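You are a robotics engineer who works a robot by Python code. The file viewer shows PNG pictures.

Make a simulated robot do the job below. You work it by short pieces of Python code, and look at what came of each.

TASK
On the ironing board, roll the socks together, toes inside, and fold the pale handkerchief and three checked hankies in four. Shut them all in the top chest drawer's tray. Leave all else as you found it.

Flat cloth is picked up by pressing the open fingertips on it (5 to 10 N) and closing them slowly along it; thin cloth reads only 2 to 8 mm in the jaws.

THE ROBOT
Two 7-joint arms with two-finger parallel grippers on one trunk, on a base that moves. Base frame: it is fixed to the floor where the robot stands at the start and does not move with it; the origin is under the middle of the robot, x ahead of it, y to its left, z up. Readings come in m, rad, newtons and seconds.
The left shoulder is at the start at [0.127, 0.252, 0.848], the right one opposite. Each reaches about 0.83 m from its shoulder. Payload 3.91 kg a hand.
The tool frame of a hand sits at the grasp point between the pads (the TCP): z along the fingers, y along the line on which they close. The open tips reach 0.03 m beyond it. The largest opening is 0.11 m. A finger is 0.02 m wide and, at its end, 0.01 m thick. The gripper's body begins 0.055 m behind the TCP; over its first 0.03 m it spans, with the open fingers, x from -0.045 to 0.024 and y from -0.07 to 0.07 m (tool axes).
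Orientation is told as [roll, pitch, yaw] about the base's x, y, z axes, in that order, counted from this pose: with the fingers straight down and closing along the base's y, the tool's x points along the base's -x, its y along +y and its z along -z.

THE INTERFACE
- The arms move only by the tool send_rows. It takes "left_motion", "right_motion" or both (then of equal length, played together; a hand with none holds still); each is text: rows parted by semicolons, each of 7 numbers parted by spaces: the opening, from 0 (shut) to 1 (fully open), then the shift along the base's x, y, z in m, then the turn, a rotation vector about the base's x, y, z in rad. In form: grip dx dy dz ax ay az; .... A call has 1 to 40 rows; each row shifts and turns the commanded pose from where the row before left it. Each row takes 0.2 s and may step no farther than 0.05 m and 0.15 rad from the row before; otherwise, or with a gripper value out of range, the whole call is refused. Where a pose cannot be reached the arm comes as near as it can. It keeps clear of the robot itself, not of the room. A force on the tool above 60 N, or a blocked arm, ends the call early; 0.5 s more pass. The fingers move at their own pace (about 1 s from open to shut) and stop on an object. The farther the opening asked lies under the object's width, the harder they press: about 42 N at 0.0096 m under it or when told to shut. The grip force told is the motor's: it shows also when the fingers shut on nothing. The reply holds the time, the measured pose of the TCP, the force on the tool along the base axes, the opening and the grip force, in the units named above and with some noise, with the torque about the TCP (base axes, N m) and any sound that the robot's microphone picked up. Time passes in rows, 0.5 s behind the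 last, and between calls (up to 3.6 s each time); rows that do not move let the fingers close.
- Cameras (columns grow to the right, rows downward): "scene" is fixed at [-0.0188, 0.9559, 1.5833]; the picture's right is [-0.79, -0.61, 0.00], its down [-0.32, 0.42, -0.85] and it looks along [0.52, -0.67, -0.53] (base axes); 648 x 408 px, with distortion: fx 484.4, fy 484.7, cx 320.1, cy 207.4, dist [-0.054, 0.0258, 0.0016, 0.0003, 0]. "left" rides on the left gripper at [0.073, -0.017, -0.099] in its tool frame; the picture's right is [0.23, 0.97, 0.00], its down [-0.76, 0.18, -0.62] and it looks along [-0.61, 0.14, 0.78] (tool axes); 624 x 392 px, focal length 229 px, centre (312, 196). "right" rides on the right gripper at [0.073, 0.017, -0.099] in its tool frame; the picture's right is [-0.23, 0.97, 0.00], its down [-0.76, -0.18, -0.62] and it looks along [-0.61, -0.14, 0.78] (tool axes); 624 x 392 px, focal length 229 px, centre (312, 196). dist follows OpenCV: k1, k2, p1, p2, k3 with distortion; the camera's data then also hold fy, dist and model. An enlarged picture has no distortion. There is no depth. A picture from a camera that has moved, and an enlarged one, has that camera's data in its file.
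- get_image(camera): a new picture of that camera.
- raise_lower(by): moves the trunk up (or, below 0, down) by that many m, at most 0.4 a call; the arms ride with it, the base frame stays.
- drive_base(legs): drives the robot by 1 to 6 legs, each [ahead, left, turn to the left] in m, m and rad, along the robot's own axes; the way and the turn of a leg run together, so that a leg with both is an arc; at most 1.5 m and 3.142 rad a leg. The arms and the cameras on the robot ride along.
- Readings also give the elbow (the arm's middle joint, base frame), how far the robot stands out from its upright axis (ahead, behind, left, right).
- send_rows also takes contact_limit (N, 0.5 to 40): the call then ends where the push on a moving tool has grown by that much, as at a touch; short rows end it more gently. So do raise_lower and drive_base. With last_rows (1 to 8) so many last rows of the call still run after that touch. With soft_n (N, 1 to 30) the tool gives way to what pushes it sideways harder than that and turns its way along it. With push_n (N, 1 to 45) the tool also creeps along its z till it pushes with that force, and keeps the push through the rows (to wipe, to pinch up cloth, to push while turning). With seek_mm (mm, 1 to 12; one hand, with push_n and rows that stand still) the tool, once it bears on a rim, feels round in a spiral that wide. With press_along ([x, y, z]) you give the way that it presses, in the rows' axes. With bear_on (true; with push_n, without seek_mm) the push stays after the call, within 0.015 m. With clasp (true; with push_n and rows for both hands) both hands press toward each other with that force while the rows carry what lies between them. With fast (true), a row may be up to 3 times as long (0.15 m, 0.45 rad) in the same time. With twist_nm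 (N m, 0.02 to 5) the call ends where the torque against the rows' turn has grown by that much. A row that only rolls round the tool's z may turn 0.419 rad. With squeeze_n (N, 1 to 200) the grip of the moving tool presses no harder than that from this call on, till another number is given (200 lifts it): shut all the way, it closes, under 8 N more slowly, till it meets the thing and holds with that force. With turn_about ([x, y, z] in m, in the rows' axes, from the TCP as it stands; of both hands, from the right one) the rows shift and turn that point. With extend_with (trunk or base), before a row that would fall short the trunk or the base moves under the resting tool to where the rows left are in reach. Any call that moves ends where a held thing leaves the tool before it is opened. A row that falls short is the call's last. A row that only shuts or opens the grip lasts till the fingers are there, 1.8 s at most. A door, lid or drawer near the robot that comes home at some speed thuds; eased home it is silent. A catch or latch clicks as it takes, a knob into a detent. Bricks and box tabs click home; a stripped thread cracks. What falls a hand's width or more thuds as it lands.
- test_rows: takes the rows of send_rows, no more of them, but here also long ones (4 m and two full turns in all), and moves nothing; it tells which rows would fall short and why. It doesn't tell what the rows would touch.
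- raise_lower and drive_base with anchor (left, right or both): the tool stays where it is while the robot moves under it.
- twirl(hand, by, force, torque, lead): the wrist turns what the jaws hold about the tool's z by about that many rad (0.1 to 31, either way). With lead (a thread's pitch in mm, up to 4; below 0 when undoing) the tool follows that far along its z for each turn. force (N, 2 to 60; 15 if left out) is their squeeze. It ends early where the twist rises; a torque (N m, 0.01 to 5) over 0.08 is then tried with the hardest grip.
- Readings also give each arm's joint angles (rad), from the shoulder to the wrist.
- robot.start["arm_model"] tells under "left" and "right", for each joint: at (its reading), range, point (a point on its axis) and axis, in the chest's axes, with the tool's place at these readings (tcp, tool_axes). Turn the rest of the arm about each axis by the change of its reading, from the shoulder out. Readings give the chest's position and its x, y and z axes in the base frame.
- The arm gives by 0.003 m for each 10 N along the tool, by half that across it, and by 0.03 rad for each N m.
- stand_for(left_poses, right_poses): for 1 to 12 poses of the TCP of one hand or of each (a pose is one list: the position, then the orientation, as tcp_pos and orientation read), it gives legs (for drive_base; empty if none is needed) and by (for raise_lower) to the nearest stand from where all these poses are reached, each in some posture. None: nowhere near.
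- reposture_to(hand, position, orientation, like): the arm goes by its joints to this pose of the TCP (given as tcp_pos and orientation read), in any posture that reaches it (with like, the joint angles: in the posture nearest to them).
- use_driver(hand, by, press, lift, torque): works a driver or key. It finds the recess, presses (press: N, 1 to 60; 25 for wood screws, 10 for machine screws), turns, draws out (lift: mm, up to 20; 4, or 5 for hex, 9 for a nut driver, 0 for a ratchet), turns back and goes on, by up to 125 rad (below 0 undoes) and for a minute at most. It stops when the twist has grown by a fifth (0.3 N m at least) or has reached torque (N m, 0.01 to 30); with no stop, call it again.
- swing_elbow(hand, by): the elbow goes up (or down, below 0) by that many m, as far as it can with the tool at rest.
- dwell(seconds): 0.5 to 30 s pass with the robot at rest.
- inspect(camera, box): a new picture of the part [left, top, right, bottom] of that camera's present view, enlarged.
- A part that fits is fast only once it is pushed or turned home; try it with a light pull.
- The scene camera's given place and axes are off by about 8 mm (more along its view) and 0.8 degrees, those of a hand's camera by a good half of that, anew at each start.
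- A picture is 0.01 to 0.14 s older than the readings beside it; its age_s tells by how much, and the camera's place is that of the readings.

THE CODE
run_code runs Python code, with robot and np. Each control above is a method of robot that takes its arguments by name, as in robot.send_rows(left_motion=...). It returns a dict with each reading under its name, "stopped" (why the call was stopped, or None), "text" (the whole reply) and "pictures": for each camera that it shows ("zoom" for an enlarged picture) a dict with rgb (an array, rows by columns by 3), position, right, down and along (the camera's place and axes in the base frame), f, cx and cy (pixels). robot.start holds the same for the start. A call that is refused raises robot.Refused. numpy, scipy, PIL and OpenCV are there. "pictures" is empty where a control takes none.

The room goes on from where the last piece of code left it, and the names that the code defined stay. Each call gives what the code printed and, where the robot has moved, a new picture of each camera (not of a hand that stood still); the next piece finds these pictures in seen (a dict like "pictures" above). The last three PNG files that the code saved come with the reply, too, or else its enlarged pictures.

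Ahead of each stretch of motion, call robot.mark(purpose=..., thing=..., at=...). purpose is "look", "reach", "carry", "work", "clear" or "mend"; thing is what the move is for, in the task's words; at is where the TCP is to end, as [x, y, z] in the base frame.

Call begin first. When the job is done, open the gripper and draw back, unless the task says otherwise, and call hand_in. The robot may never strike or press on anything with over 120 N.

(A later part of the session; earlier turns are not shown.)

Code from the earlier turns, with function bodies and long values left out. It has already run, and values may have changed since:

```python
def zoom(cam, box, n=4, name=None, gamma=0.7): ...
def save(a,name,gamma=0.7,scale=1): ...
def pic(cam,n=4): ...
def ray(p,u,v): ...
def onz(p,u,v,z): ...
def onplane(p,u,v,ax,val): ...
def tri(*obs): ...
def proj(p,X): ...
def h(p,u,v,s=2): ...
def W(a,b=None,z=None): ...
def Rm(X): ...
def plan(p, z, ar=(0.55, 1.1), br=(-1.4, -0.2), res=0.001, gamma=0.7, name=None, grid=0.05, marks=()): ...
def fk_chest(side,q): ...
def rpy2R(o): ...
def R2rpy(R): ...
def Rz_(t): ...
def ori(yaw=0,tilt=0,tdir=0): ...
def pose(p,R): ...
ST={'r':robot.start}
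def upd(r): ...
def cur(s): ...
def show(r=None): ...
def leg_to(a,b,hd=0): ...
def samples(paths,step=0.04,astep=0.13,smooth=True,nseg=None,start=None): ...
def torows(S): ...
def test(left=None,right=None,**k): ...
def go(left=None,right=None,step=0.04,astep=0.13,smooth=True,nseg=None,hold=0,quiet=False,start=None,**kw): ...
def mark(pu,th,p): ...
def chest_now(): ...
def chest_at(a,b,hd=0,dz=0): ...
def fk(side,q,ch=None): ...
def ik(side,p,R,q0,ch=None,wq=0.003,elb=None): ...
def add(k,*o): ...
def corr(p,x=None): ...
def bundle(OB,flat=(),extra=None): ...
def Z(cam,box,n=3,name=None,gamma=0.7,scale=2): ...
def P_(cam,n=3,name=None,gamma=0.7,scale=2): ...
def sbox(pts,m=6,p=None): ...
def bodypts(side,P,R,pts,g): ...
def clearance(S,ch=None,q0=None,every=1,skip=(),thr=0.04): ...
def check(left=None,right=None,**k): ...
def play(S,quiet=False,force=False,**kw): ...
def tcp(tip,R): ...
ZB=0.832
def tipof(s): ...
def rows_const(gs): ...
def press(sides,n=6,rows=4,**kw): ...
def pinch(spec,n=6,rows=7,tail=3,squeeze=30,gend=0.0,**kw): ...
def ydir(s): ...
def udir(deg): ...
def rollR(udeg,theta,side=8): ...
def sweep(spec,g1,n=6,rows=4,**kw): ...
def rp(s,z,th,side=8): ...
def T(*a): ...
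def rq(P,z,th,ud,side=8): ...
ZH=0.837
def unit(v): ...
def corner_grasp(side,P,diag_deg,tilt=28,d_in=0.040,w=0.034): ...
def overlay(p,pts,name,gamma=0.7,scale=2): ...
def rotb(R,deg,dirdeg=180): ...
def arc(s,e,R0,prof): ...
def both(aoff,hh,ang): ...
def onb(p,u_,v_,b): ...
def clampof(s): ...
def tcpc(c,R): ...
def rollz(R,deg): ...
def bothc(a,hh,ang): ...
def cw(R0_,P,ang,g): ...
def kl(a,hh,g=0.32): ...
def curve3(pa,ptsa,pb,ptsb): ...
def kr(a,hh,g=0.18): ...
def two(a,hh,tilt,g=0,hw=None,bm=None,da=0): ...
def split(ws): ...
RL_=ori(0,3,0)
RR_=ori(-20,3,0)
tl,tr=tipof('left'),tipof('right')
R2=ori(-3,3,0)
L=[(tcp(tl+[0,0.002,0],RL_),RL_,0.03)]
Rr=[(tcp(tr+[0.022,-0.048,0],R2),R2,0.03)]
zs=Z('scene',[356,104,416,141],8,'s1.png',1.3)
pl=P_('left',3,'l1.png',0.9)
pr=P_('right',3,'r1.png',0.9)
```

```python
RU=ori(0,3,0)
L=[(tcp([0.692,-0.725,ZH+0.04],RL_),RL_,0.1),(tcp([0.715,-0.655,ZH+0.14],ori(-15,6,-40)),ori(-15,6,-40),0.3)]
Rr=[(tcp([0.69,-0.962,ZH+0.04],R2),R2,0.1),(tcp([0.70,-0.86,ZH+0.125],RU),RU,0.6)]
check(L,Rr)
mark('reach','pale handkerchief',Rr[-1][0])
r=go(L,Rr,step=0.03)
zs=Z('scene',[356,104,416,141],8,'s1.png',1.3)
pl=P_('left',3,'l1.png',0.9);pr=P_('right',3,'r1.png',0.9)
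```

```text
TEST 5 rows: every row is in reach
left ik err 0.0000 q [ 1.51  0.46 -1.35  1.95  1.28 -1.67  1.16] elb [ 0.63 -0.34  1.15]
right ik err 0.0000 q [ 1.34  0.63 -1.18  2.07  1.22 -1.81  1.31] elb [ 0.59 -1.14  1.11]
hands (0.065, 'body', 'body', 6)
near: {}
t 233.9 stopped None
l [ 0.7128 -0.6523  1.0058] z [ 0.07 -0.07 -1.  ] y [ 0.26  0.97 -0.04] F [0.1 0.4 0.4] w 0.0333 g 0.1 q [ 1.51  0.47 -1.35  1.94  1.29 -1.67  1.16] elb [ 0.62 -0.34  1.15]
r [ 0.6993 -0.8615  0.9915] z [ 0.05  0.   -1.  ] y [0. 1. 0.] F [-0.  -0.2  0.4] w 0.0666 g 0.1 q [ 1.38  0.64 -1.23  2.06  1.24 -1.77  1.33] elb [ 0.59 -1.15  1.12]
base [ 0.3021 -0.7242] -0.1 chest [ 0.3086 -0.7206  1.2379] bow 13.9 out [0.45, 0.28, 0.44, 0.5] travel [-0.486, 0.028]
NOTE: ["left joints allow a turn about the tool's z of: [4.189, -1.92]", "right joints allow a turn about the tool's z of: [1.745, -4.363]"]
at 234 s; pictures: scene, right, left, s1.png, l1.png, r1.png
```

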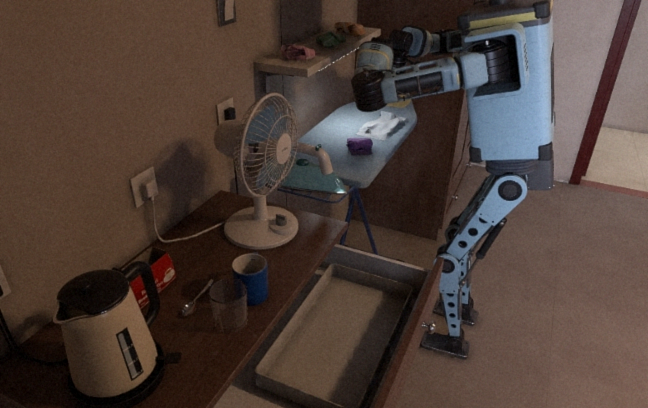

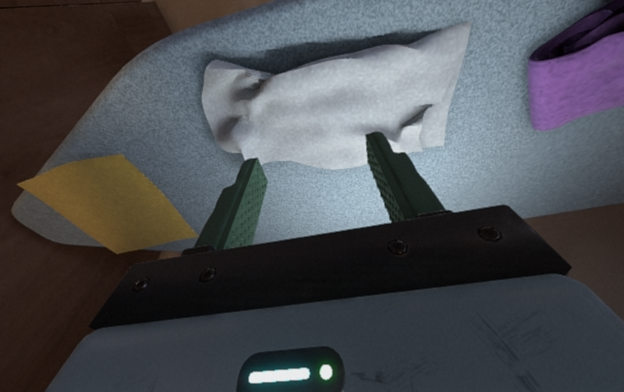

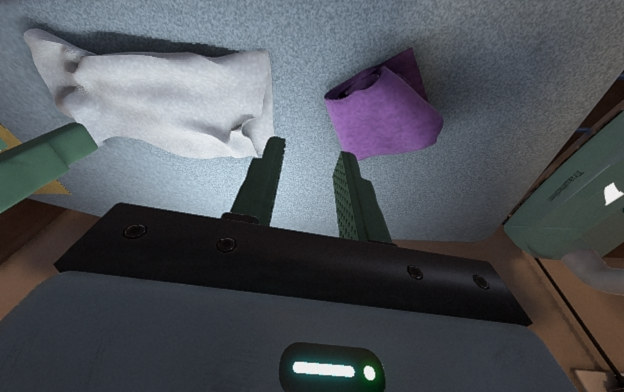

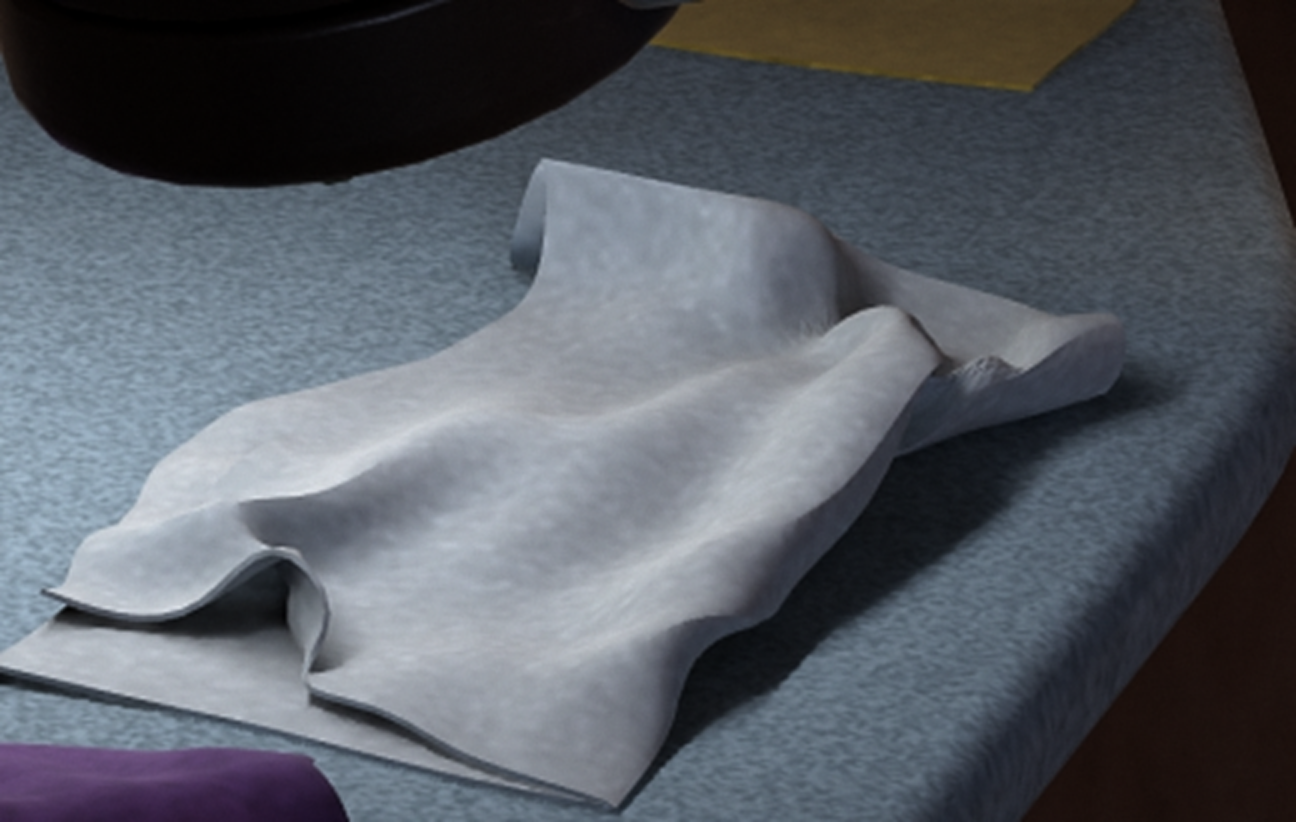

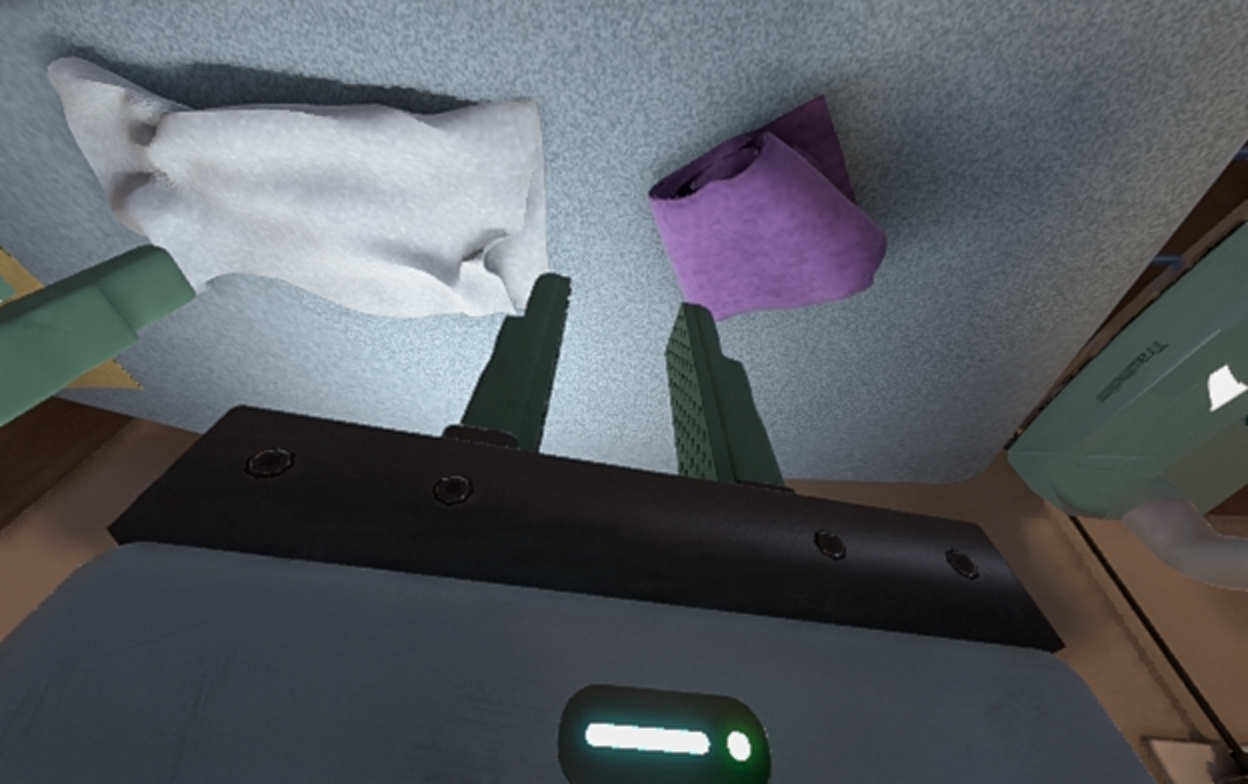

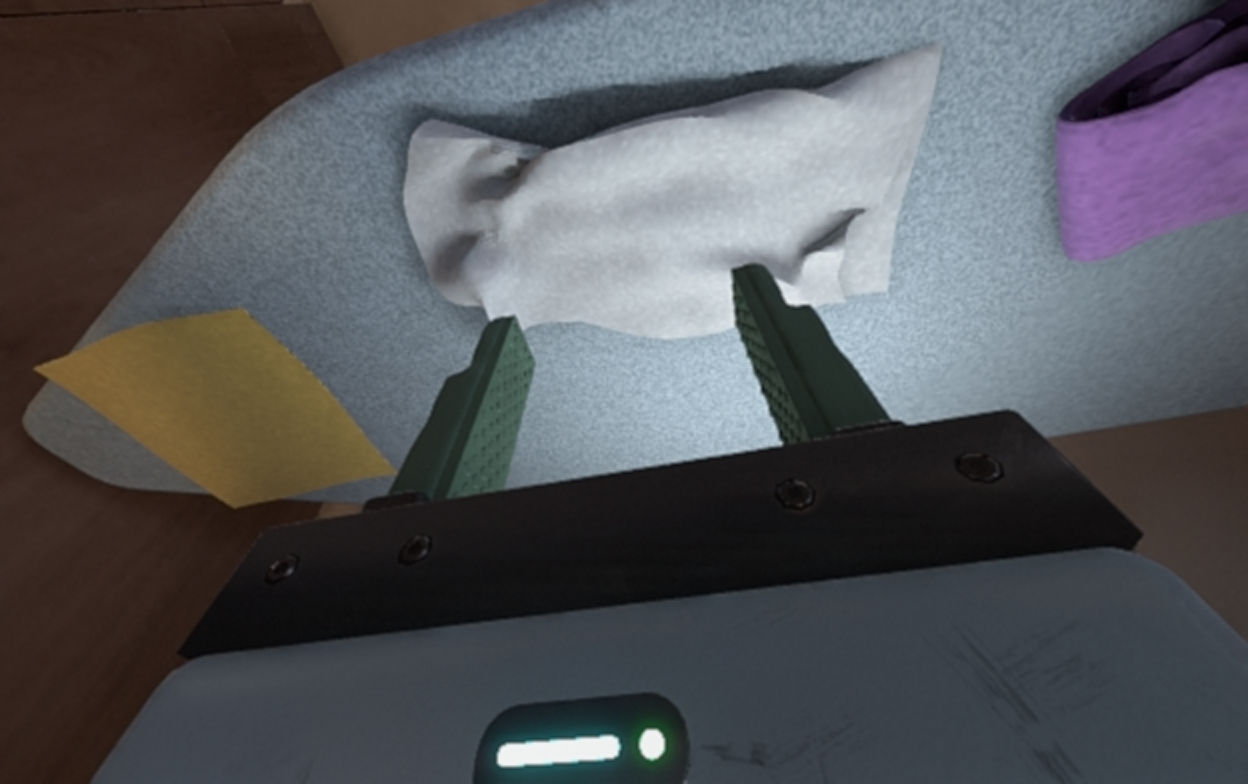

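```python
a=plan(pr,ZH+0.006,(0.6,0.86),(-1.05,-0.68),0.0005,1.0,'l1.png',0.05)
RP=ori(-6,3,-6)
Rr=[(tcp([0.733,-0.851,ZH+0.05],RP),RP,0.52),(tcp([0.737,-0.850,ZH+0.007],RP),RP,0.52)]
check(None,Rr)
mark('reach','pale handkerchief',Rr[-1][0])
r=go(None,Rr,step=[0.03,0.015],quiet=True)
r=press(['right'],7,3)
mark('work','pale handkerchief',Rr[-1][0])
r=pinch({'right':[0,0,0]},n=7,rows=8,tail=2,squeeze=30)
zs=Z('scene',[356,104,416,141],8,'s1.png',1.3)
pr=P_('right',3,'r1.png',0.9)
```

```text
TEST 5 rows: every row is in reach
right ik err 0.0000 q [ 1.24  0.56 -1.35  1.79  1.03 -1.56  1.28] elb [ 0.58 -1.12  1.08]
left ik err 0.0000 q [ 1.51  0.47 -1.35  1.94  1.29 -1.67  1.16] elb [ 0.63 -0.34  1.15]
hands (0.067, 'body', 'body', 0)
near: {}
t 236.4 stopped None
l [ 0.7122 -0.6514  1.0056] z [ 0.07 -0.07 -1.  ] y [ 0.26  0.97 -0.04] F [-0.3  0.1  0.1] w 0.0333 g 0.3 q [ 1.51  0.47 -1.35  1.94  1.29 -1.67  1.16] elb [ 0.62 -0.34  1.15]
r [ 0.7357 -0.8496  0.8699] z [ 0.05 -0.   -1.  ] y [0.1 1.  0. ] F [-1.7 -1.5 10.1] w 0.0573 g 0.0 q [ 1.23  0.56 -1.35  1.77  1.03 -1.55  1.27] elb [ 0.58 -1.12  1.08]
base [ 0.3022 -0.7241] -0.1 chest [ 0.308  -0.7196  1.2381] bow 13.8 out [0.48, 0.28, 0.44, 0.47] travel [-0.486, 0.028]
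NOTE: ["right joints allow a turn about the tool's z of: [2.269, -4.363]"]
{'right': array([ 0.7372, -0.8497,  0.8399])}
t 240.4 stopped None
l [ 0.7126 -0.6513  1.0054] z [ 0.07 -0.07 -1.  ] y [ 0.26  0.97 -0.04] F [-0.   0.4 -0.1] w 0.0333 g 0.0 q [ 1.51  0.47 -1.35  1.94  1.29 -1.67  1.16] elb [ 0.63 -0.34  1.15]
r [ 0.7359 -0.8481  0.871 ] z [ 0.06 -0.   -1.  ] y [0.1 1.  0. ] F [0.2 1.  6.1] w 0.0032 g 27.6 q [ 1.23  0.56 -1.35  1.78  1.02 -1.55  1.27] elb [ 0.58 -1.12  1.07]
base [ 0.3022 -0.7241] -0.1 chest [ 0.3088 -0.7195  1.238 ] bow 13.9 out [0.48, 0.28, 0.44, 0.47] travel [-0.486, 0.028]
NOTE: ["right joints allow a turn about the tool's z of: [2.269, -4.363]"]
{'right': array([ 0.7376, -0.8482,  0.8411])}
at 240 s; pictures: scene, right, l1.png, s1.png, r1.png
```

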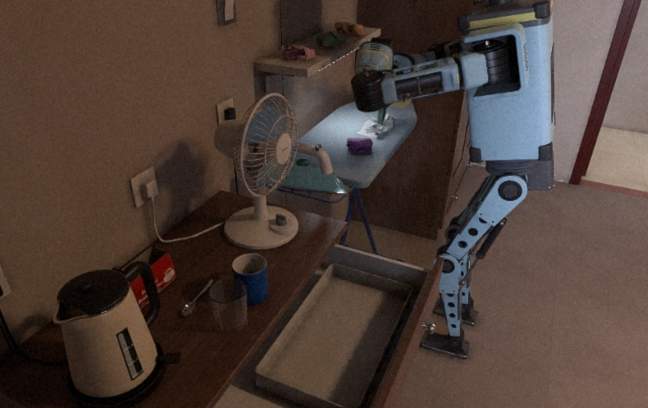

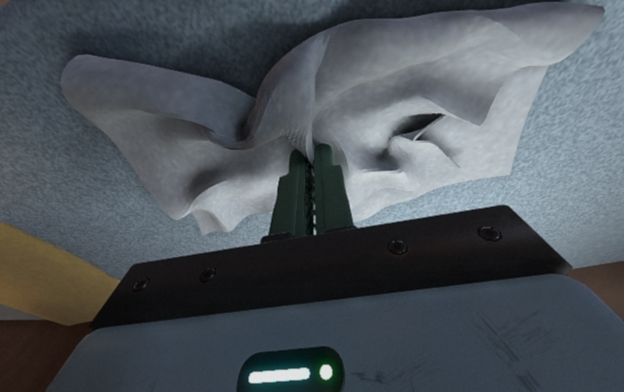

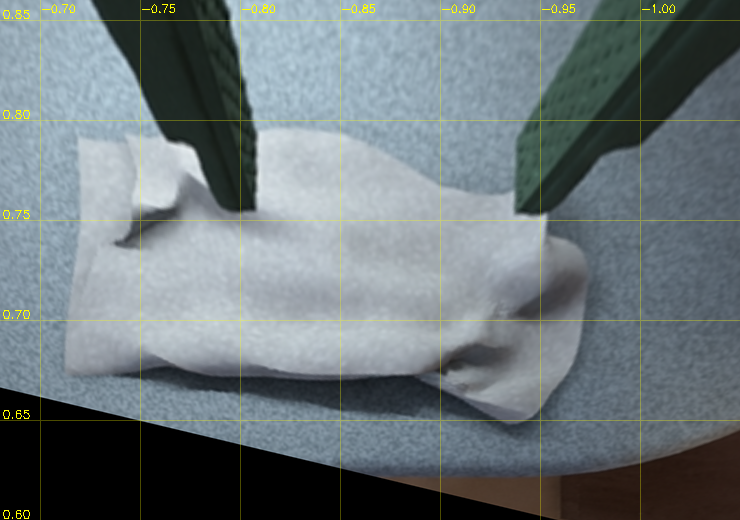

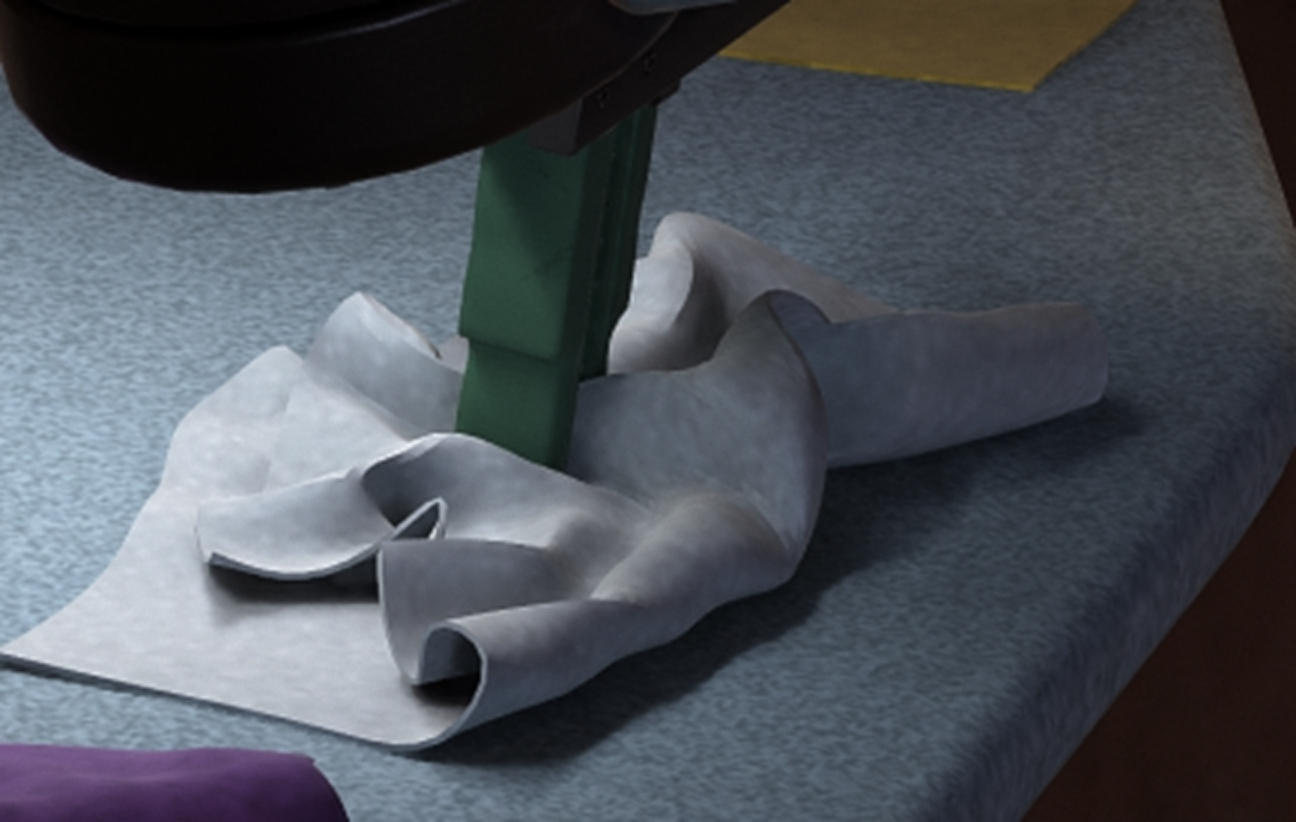

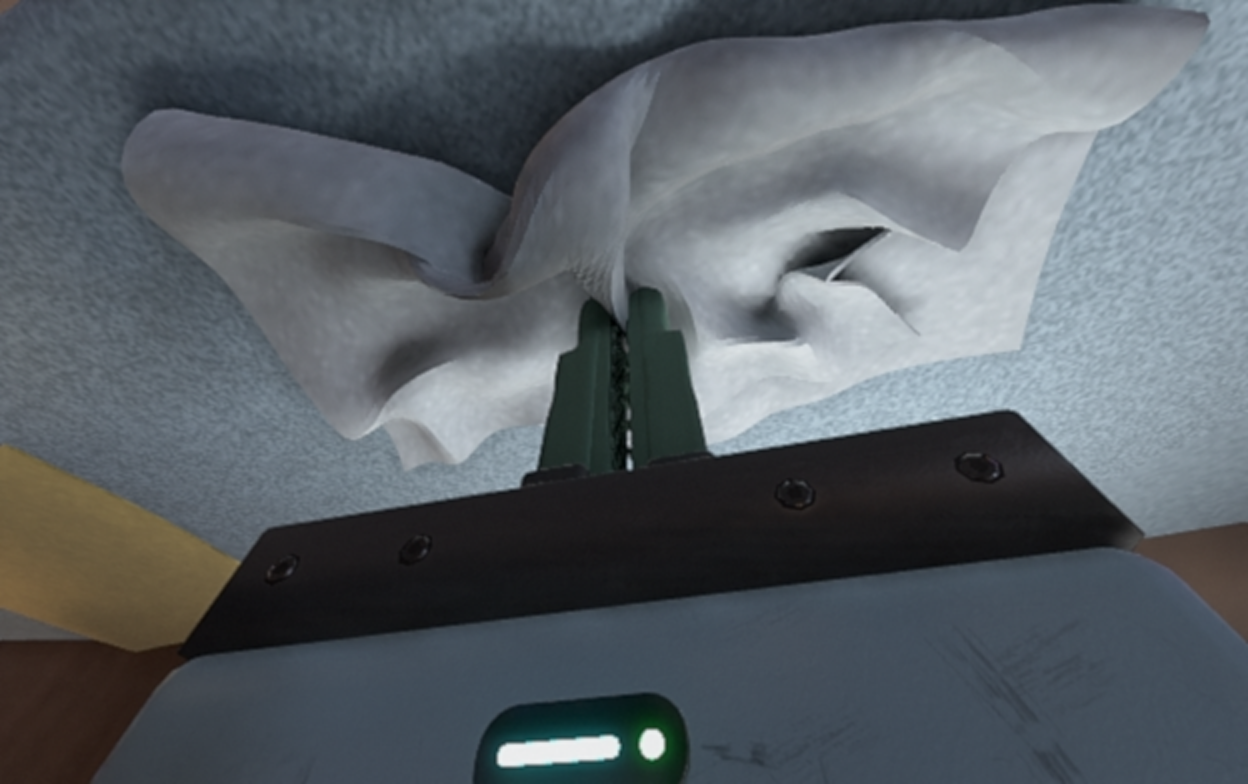

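```python
mark('mend','pale handkerchief',cur('right')[0])
r=sweep({'right':[0,0,0]},0.62,n=4,rows=7,squeeze_n=200)
zs=Z('scene',[356,104,416,141],8,'s1.png',1.3)
pr=P_('right',3,'r1.png',0.9);pl=P_('left',3,'l1.png',0.9)
```

```text
t 243.9 stopped None
l [ 0.7127 -0.6513  1.0055] z [ 0.07 -0.07 -1.  ] y [ 0.26  0.97 -0.04] F [ 0.1  0.3 -0.3] w 0.0333 g 0.1 q [ 1.51  0.47 -1.35  1.94  1.29 -1.67  1.16] elb [ 0.63 -0.34  1.15]
r [ 0.7354 -0.8489  0.8702] z [ 0.05 -0.   -1.  ] y [0.1 1.  0. ] F [1.  0.2 2.6] w 0.0678 g 0.1 q [ 1.23  0.56 -1.35  1.78  1.02 -1.56  1.27] elb [ 0.58 -1.12  1.07]
base [ 0.3022 -0.7241] -0.1 chest [ 0.309  -0.7195  1.238 ] bow 13.9 out [0.48, 0.28, 0.44, 0.47] travel [-0.486, 0.028]
NOTE: ["right joints allow a turn about the tool's z of: [2.269, -4.363]"]
{'right': array([ 0.737 , -0.849 ,  0.8402])}
at 244 s; pictures: scene, right, s1.png, r1.png, l1.png
```

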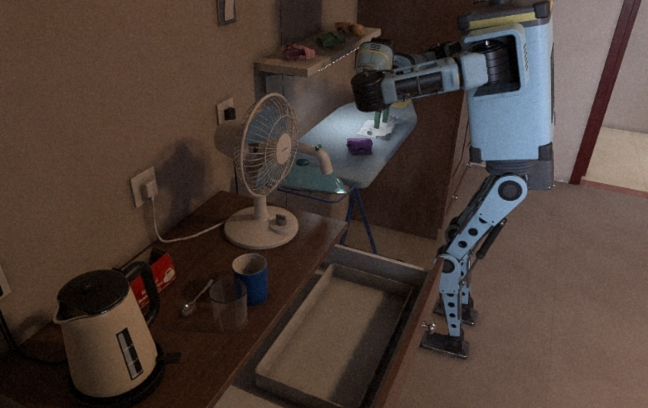

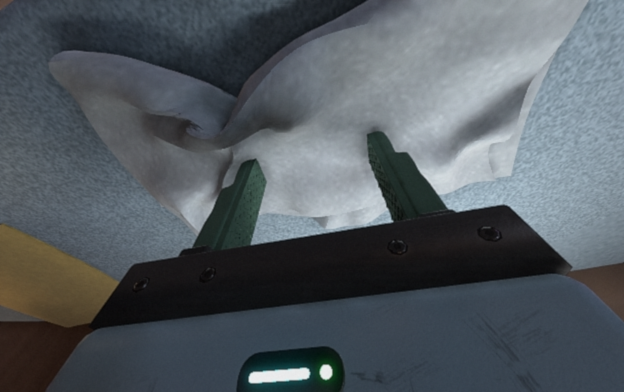

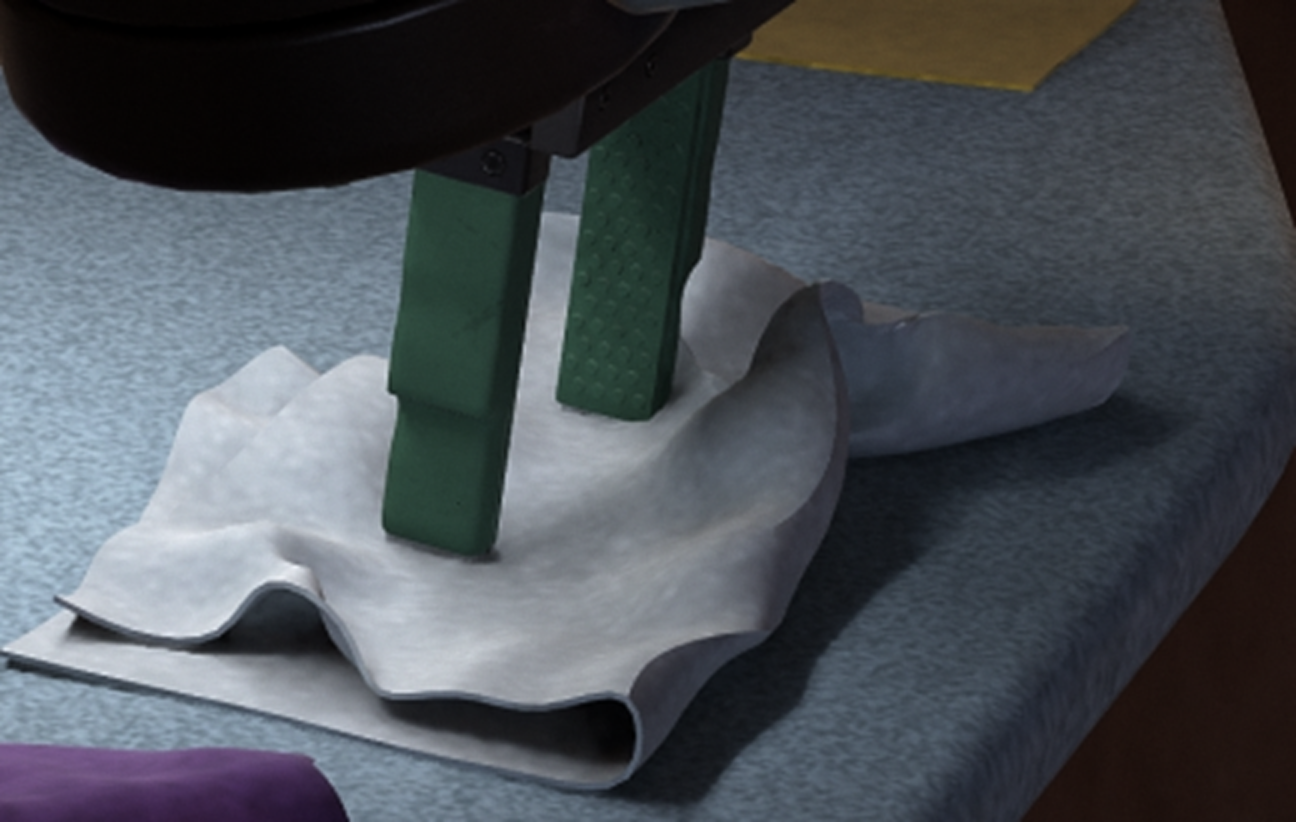

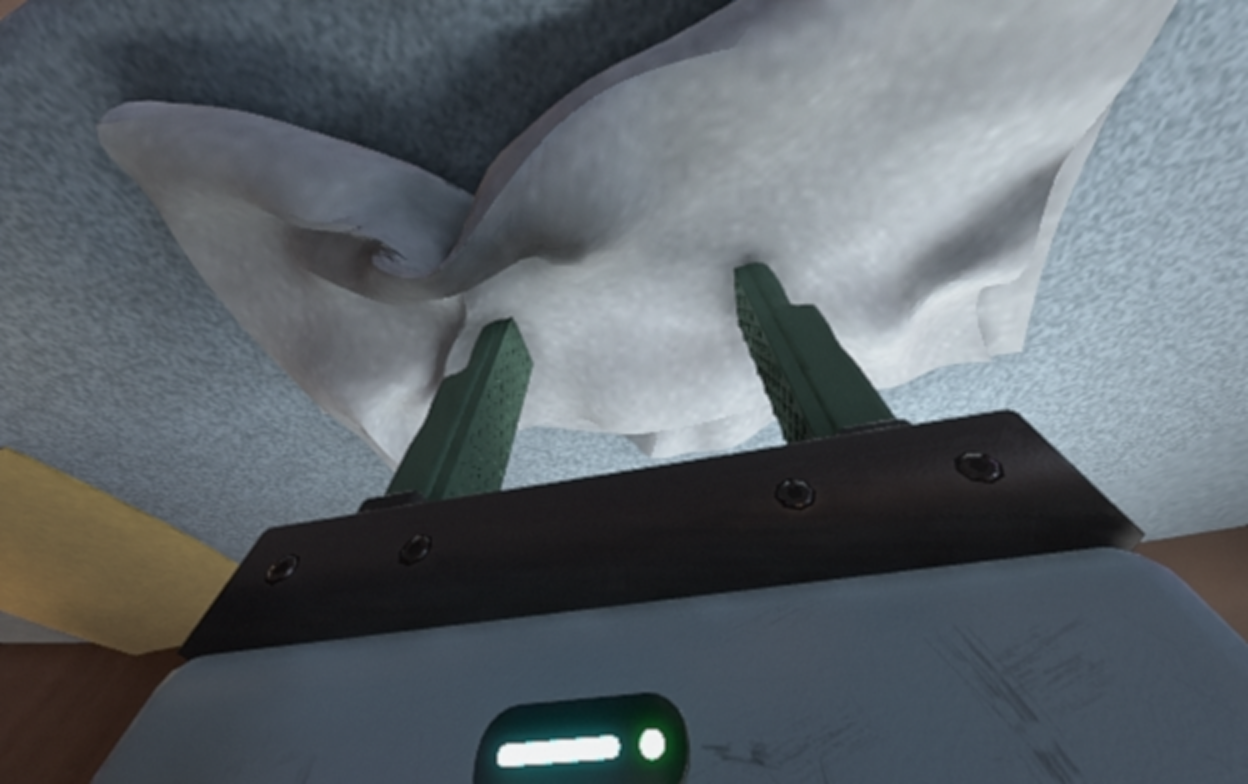

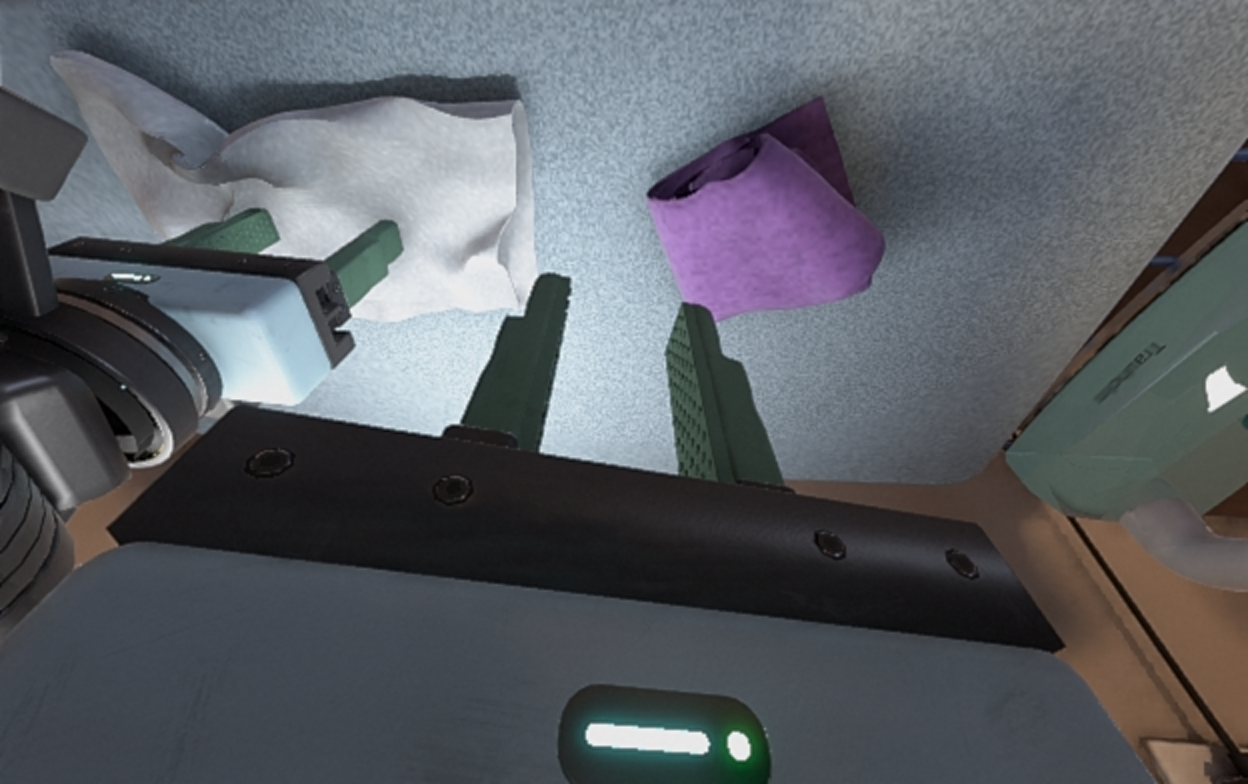

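```python
zl=Z('left',[215,40,295,165],4,'l1.png',1.6)
a=plan(pl,ZH+0.001,(0.66,0.82),(-0.80,-0.68),0.0002,1.6,'r1.png',0.02)
print([k for k in ST['r'].keys()])
print(ST['r']['text'])
```

```text
['stopped', 'text', 'time_s', 'left_tcp_pos', 'left_orientation', 'left_ft_force', 'left_mean force', 'left_torque', 'left_width', 'left_gripper_force', 'left_joint angles', 'left_elbow', 'right_tcp_pos', 'right_orientation', 'right_ft_force', 'right_mean force', 'right_torque', 'right_width', 'right_gripper_force', 'right_joint angles', 'right_elbow', "right joints allow a turn about the tool's z of", 'trunk travel left (down, up)', 'robot x, y, heading', 'stands out', 'chest position', 'chest axes', 'pictures']
time_s: 243.9
left_tcp_pos: [0.8409, -0.4743, 1.0055]
left_orientation: [-0.045, -0.089, -0.028]
left_ft_force: [0.0, 0.3, -0.3]
left_mean force: [-0.05, 0.37, -0.11]
left_torque: [-0.06, -0.02, 0.0]
left_width: 0.0333
left_gripper_force: 0.1
left_joint angles: [1.513, 0.466, -1.346, 1.944, 1.286, -1.669, 1.159]
left_elbow: [0.686, -0.193, 1.1481]
right_tcp_pos: [0.9075, -0.6617, 0.8702]
right_orientation: [0.002, -0.054, 0.129]
right_ft_force: [0.9, 0.4, 2.6]
right_mean force: [-0.05, 0.19, 4.08]
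right_torque: [0.06, -0.01, 0.01]
right_width: 0.0678
right_gripper_force: 0.1
right_joint angles: [1.227, 0.557, -1.346, 1.782, 1.019, -1.555, 1.271]
right_elbow: [0.8191, -0.962, 1.074]
right joints allow a turn about the tool's z of: [2.269, -4.363]
trunk travel left (down, up): [-0.486, 0.028]
robot x, y, heading: [0.4573, -0.6376, 0.226]
stands out: [0.48, 0.28, 0.44, 0.47]
chest position: [0.4629, -0.6316, 1.238]
chest axes: [[0.9448, 0.2223, -0.2406], [-0.229, 0.9734, 0.0], [0.2341, 0.0551, 0.9706]]
at 244 s; pictures: l1.png, r1.png
```

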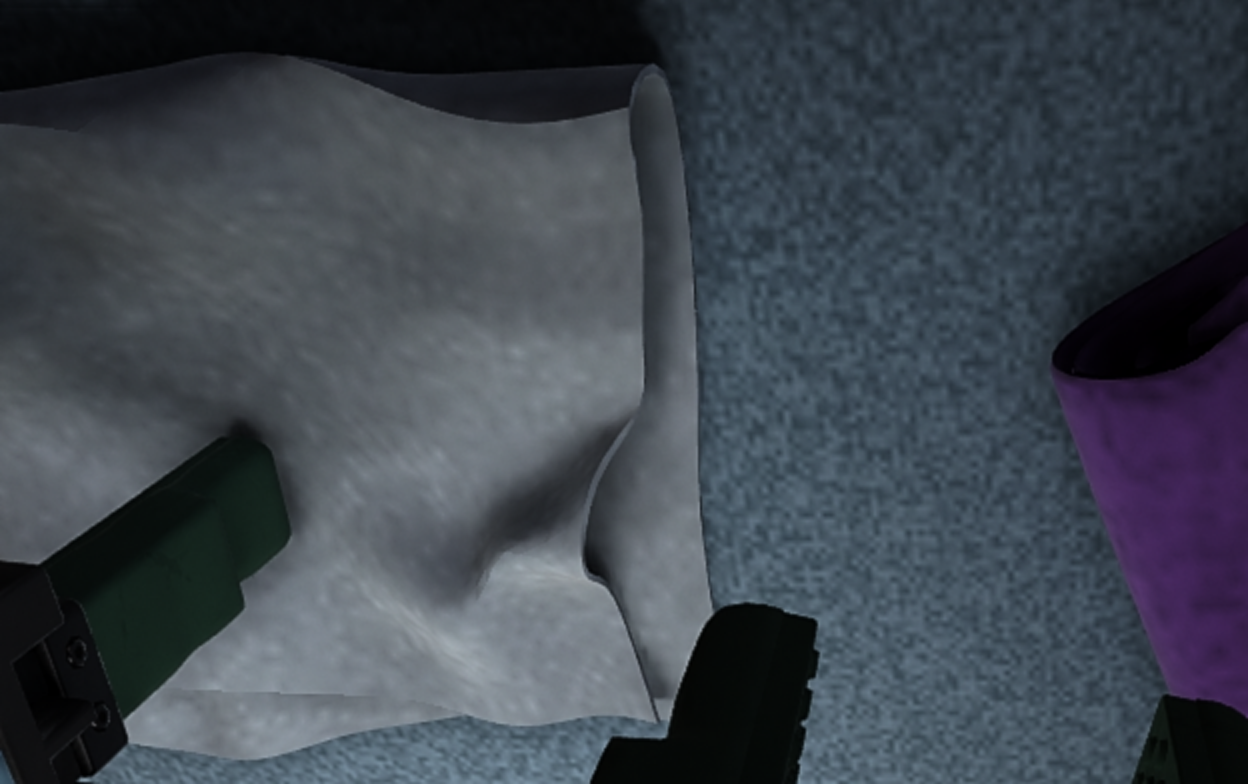

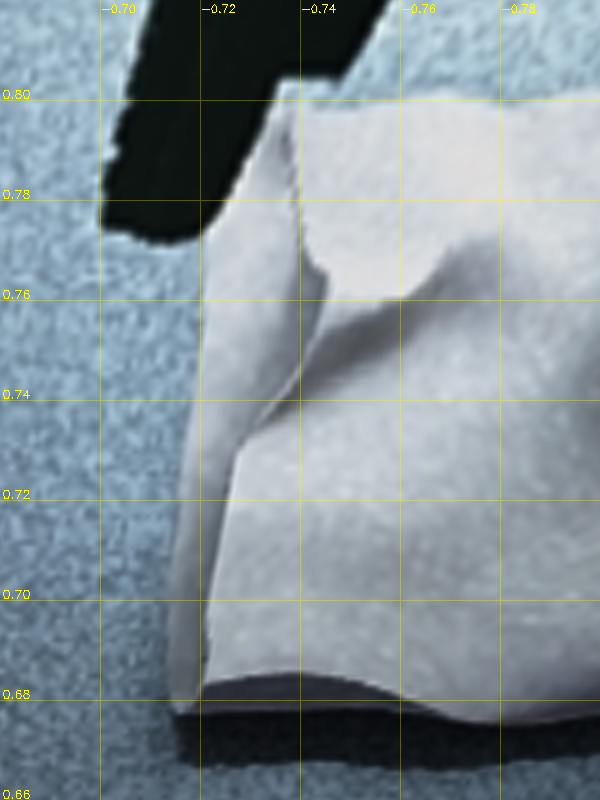

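```python
def ori2(yaw,ta,tb):
    """yaw, then fingers leaned by ta toward +a and tb toward +b (deg)"""
    return ori(yaw,np.hypot(ta,tb),np.degrees(np.arctan2(tb,ta)))
RC=ori2(-3,2,-1.5)
RLp=ori(-15,12,-50)
L=[(tcp([0.715,-0.61,ZH+0.14],RLp),RLp,0.3),(tcp([0.715,-0.55,ZH+0.14],RLp),RLp,0.3),(tcp([0.715,-0.535,ZH+0.14],RLp),RLp,0.3)]
Rr=[(tcp([0.738,-0.845,ZH+0.035],RP),RP,0.55),(tcp([0.745,-0.76,ZH+0.04],RC),RC,0.36),(tcp([0.746,-0.7455,ZH+0.014],RC),RC,0.345)]
check(L,Rr)
mark('reach','pale handkerchief',Rr[-1][0])
r=go(L,Rr,step=[0.025,0.03,0.015])
print(r['right_torque'],r['right_ft_force'])
zr=Z('right',[235,100,395,200],4,'r1.png',1.2)
zs=Z('scene',[356,104,416,141],8,'s1.png',1.3)
```

```text
TEST 6 rows: every row is in reach
left ik err 0.0000 q [ 1.44  0.89 -1.26  2.13  1.31 -1.51  0.93] elb [ 0.55 -0.23  1.16]
right ik err 0.0000 q [ 1.29  0.25 -1.38  1.56  1.02 -1.62  1.31] elb [ 0.62 -1.02  1.07]
hands (0.072, 'body', 'wrist', 0)
near: {}
t 245.8 stopped None
l [ 0.7114 -0.5299  1.0071] z [ 0.14 -0.16 -0.98] y [ 0.27  0.96 -0.12] F [0.2 0.4 0.2] w 0.0333 g 0.0 q [ 1.42  0.88 -1.24  2.13  1.31 -1.52  0.93] elb [ 0.55 -0.23  1.15]
r [ 0.7454 -0.7453  0.8794] z [ 0.03 -0.03 -1.  ] y [ 0.05  1.   -0.03] F [-0.1 -0.1  0.4] w 0.0371 g 0.1 q [ 1.29  0.25 -1.38  1.56  1.02 -1.62  1.3 ] elb [ 0.62 -1.02  1.07]
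base [ 0.3022 -0.7241] -0.1 chest [ 0.309  -0.7197  1.2381] bow 13.9 out [0.49, 0.28, 0.56, 0.37] travel [-0.486, 0.028]
NOTE: ["left joints allow a turn about the tool's z of: [3.84, -2.094]", "right joints allow a turn about the tool's z of: [2.094, -4.363]"]
[0.01, -0.03, 0.0] [-0.1, -0.1, 0.4]
at 246 s; pictures: scene, right, left, r1.png, s1.png
```

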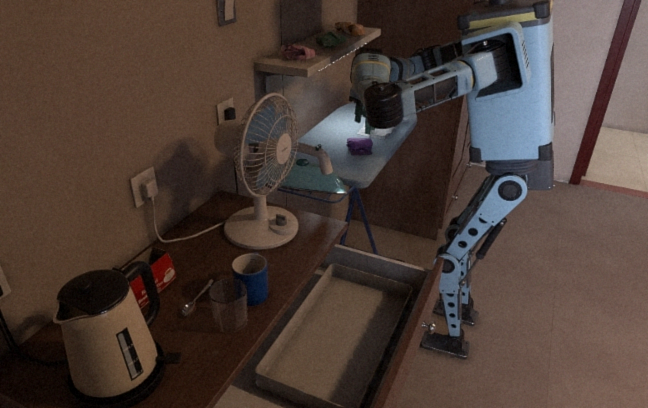

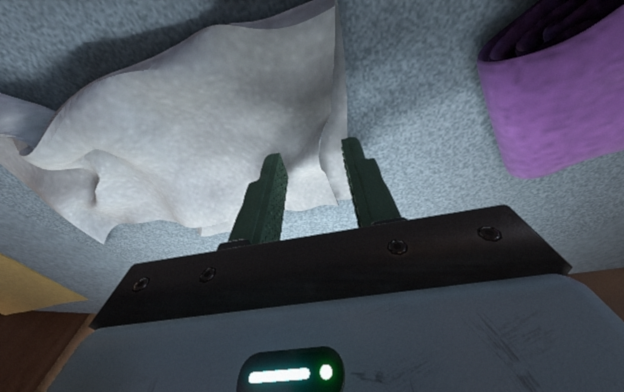

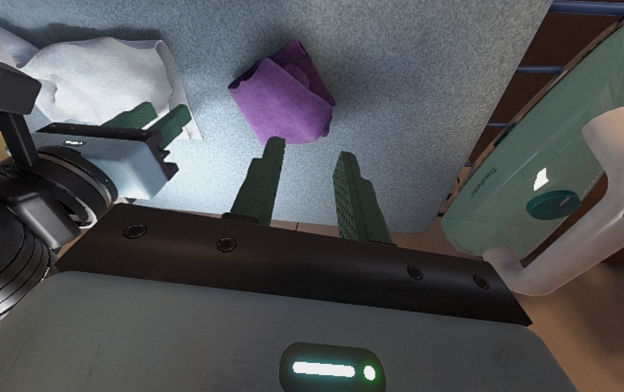

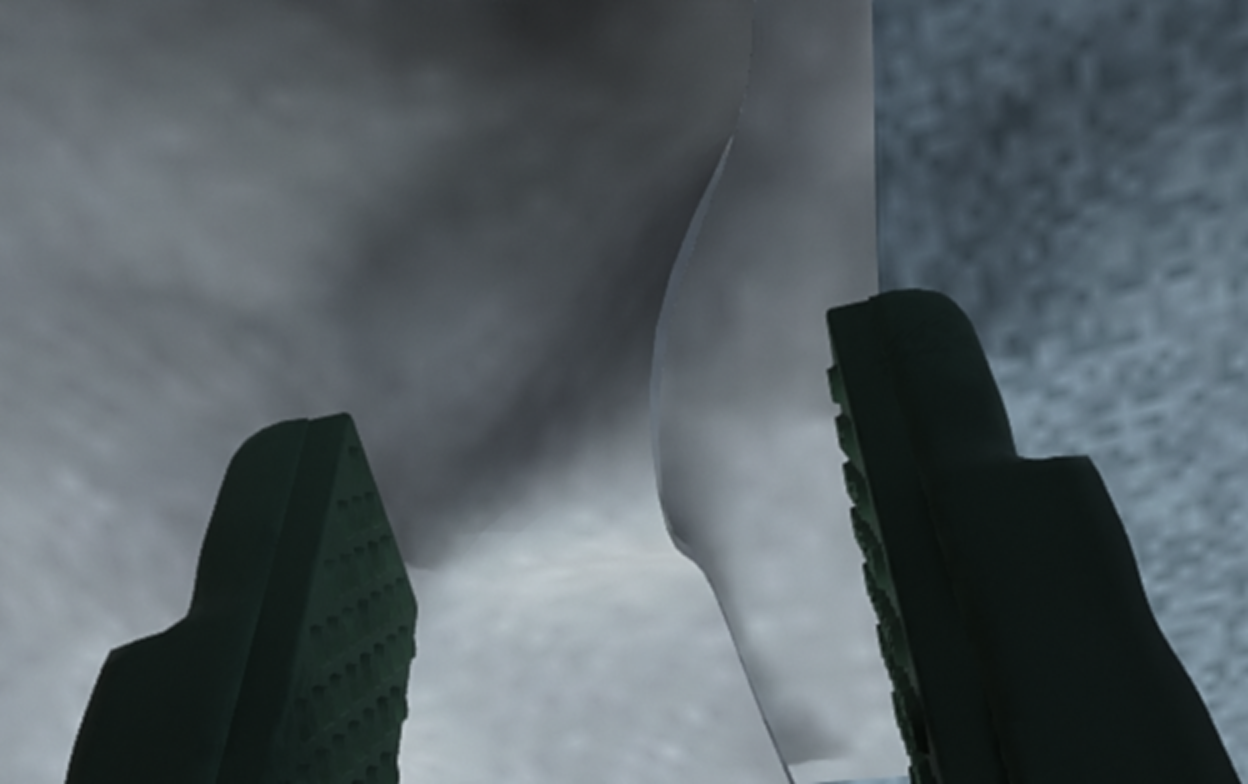

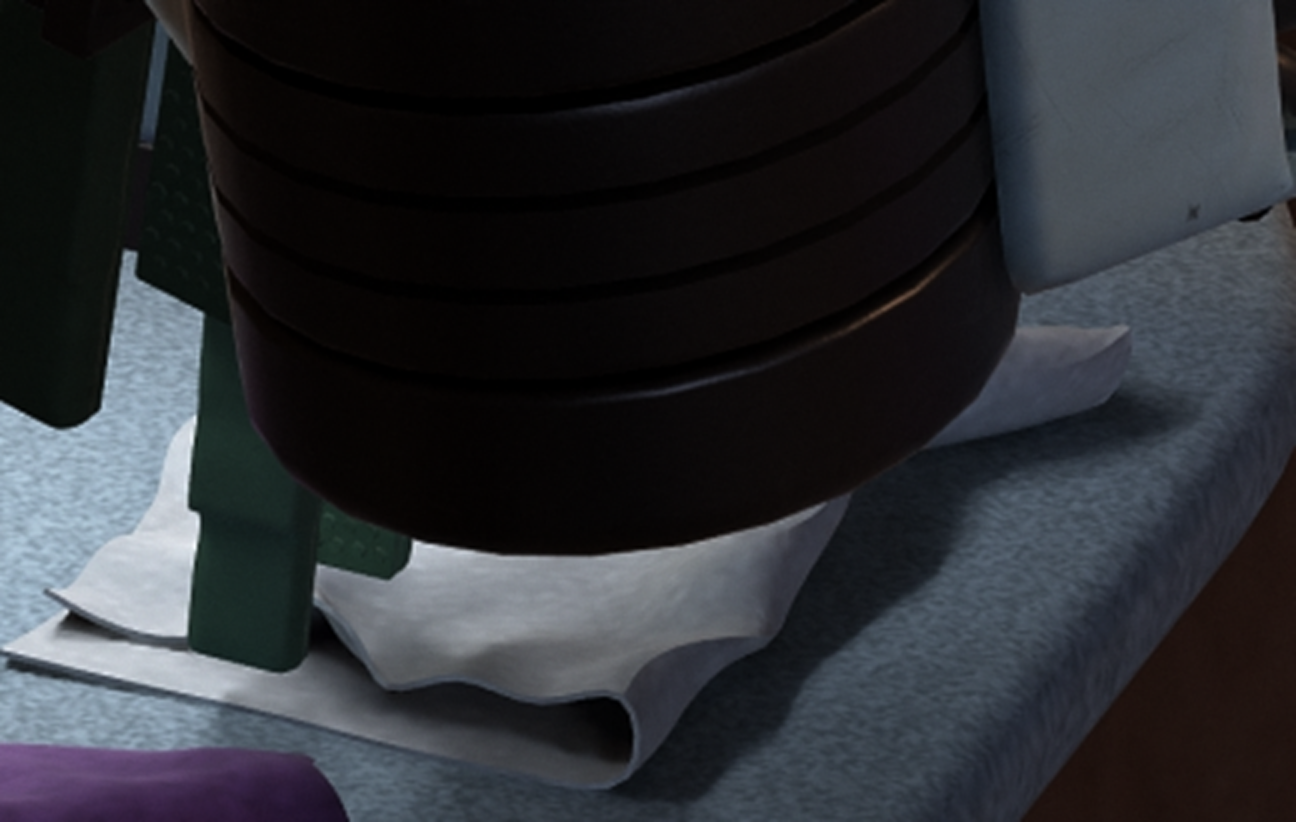

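```python
print([Rm(onz(zr,u/2,v/2,ZH+0.001)) for u,v in [(875,150),(878,290),(740,125),(790,780)]],tipof('right'))
Rr=[(tcp([0.746,-0.7485,ZH+0.004],RC),RC,0.345)]
r=go(None,Rr,step=0.006,quiet=True)
print(r['right_torque'],r['right_ft_force'])
r=press(['right'],7,3)
print(r['right_torque'],r['right_ft_force'],r.get('right_mean force'))
zr=Z('right',[235,100,395,200],4,'r1.png',1.2)
```

```text
[array([ 0.7303, -0.7181,  0.838 ]), array([ 0.7418, -0.72  ,  0.838 ]), array([ 0.7256, -0.7276,  0.838 ]), array([ 0.7913, -0.7381,  0.838 ])] [ 0.7464 -0.7461  0.8494]
[0.03, -0.01, 0.0] [0.0, -0.2, 0.4]
t 247.4 stopped None
l [ 0.7109 -0.5302  1.0066] z [ 0.14 -0.16 -0.98] y [ 0.27  0.96 -0.11] F [-0.1  0.5  0.3] w 0.0333 g 0.1 q [ 1.42  0.88 -1.24  2.13  1.3  -1.52  0.92] elb [ 0.55 -0.23  1.15]
r [ 0.7453 -0.7478  0.87  ] z [ 0.03 -0.02 -1.  ] y [ 0.05  1.   -0.02] F [-0.8 -2.1  9.4] w 0.0368 g 0.0 q [ 1.27  0.25 -1.38  1.54  1.01 -1.6   1.29] elb [ 0.62 -1.03  1.07]
base [ 0.3021 -0.7242] -0.1 chest [ 0.3082 -0.7199  1.2382] bow 13.8 out [0.49, 0.28, 0.56, 0.38] travel [-0.486, 0.028]
NOTE: ["right joints allow a turn about the tool's z of: [2.269, -4.363]"]
{'right': array([ 0.7463, -0.7486,  0.84  ])}
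[0.12, 0.11, 0.04] [-0.3, -2.2, 9.4] [-0.3, -1.15, 5.26]
at 247 s; pictures: scene, right, r1.png
```

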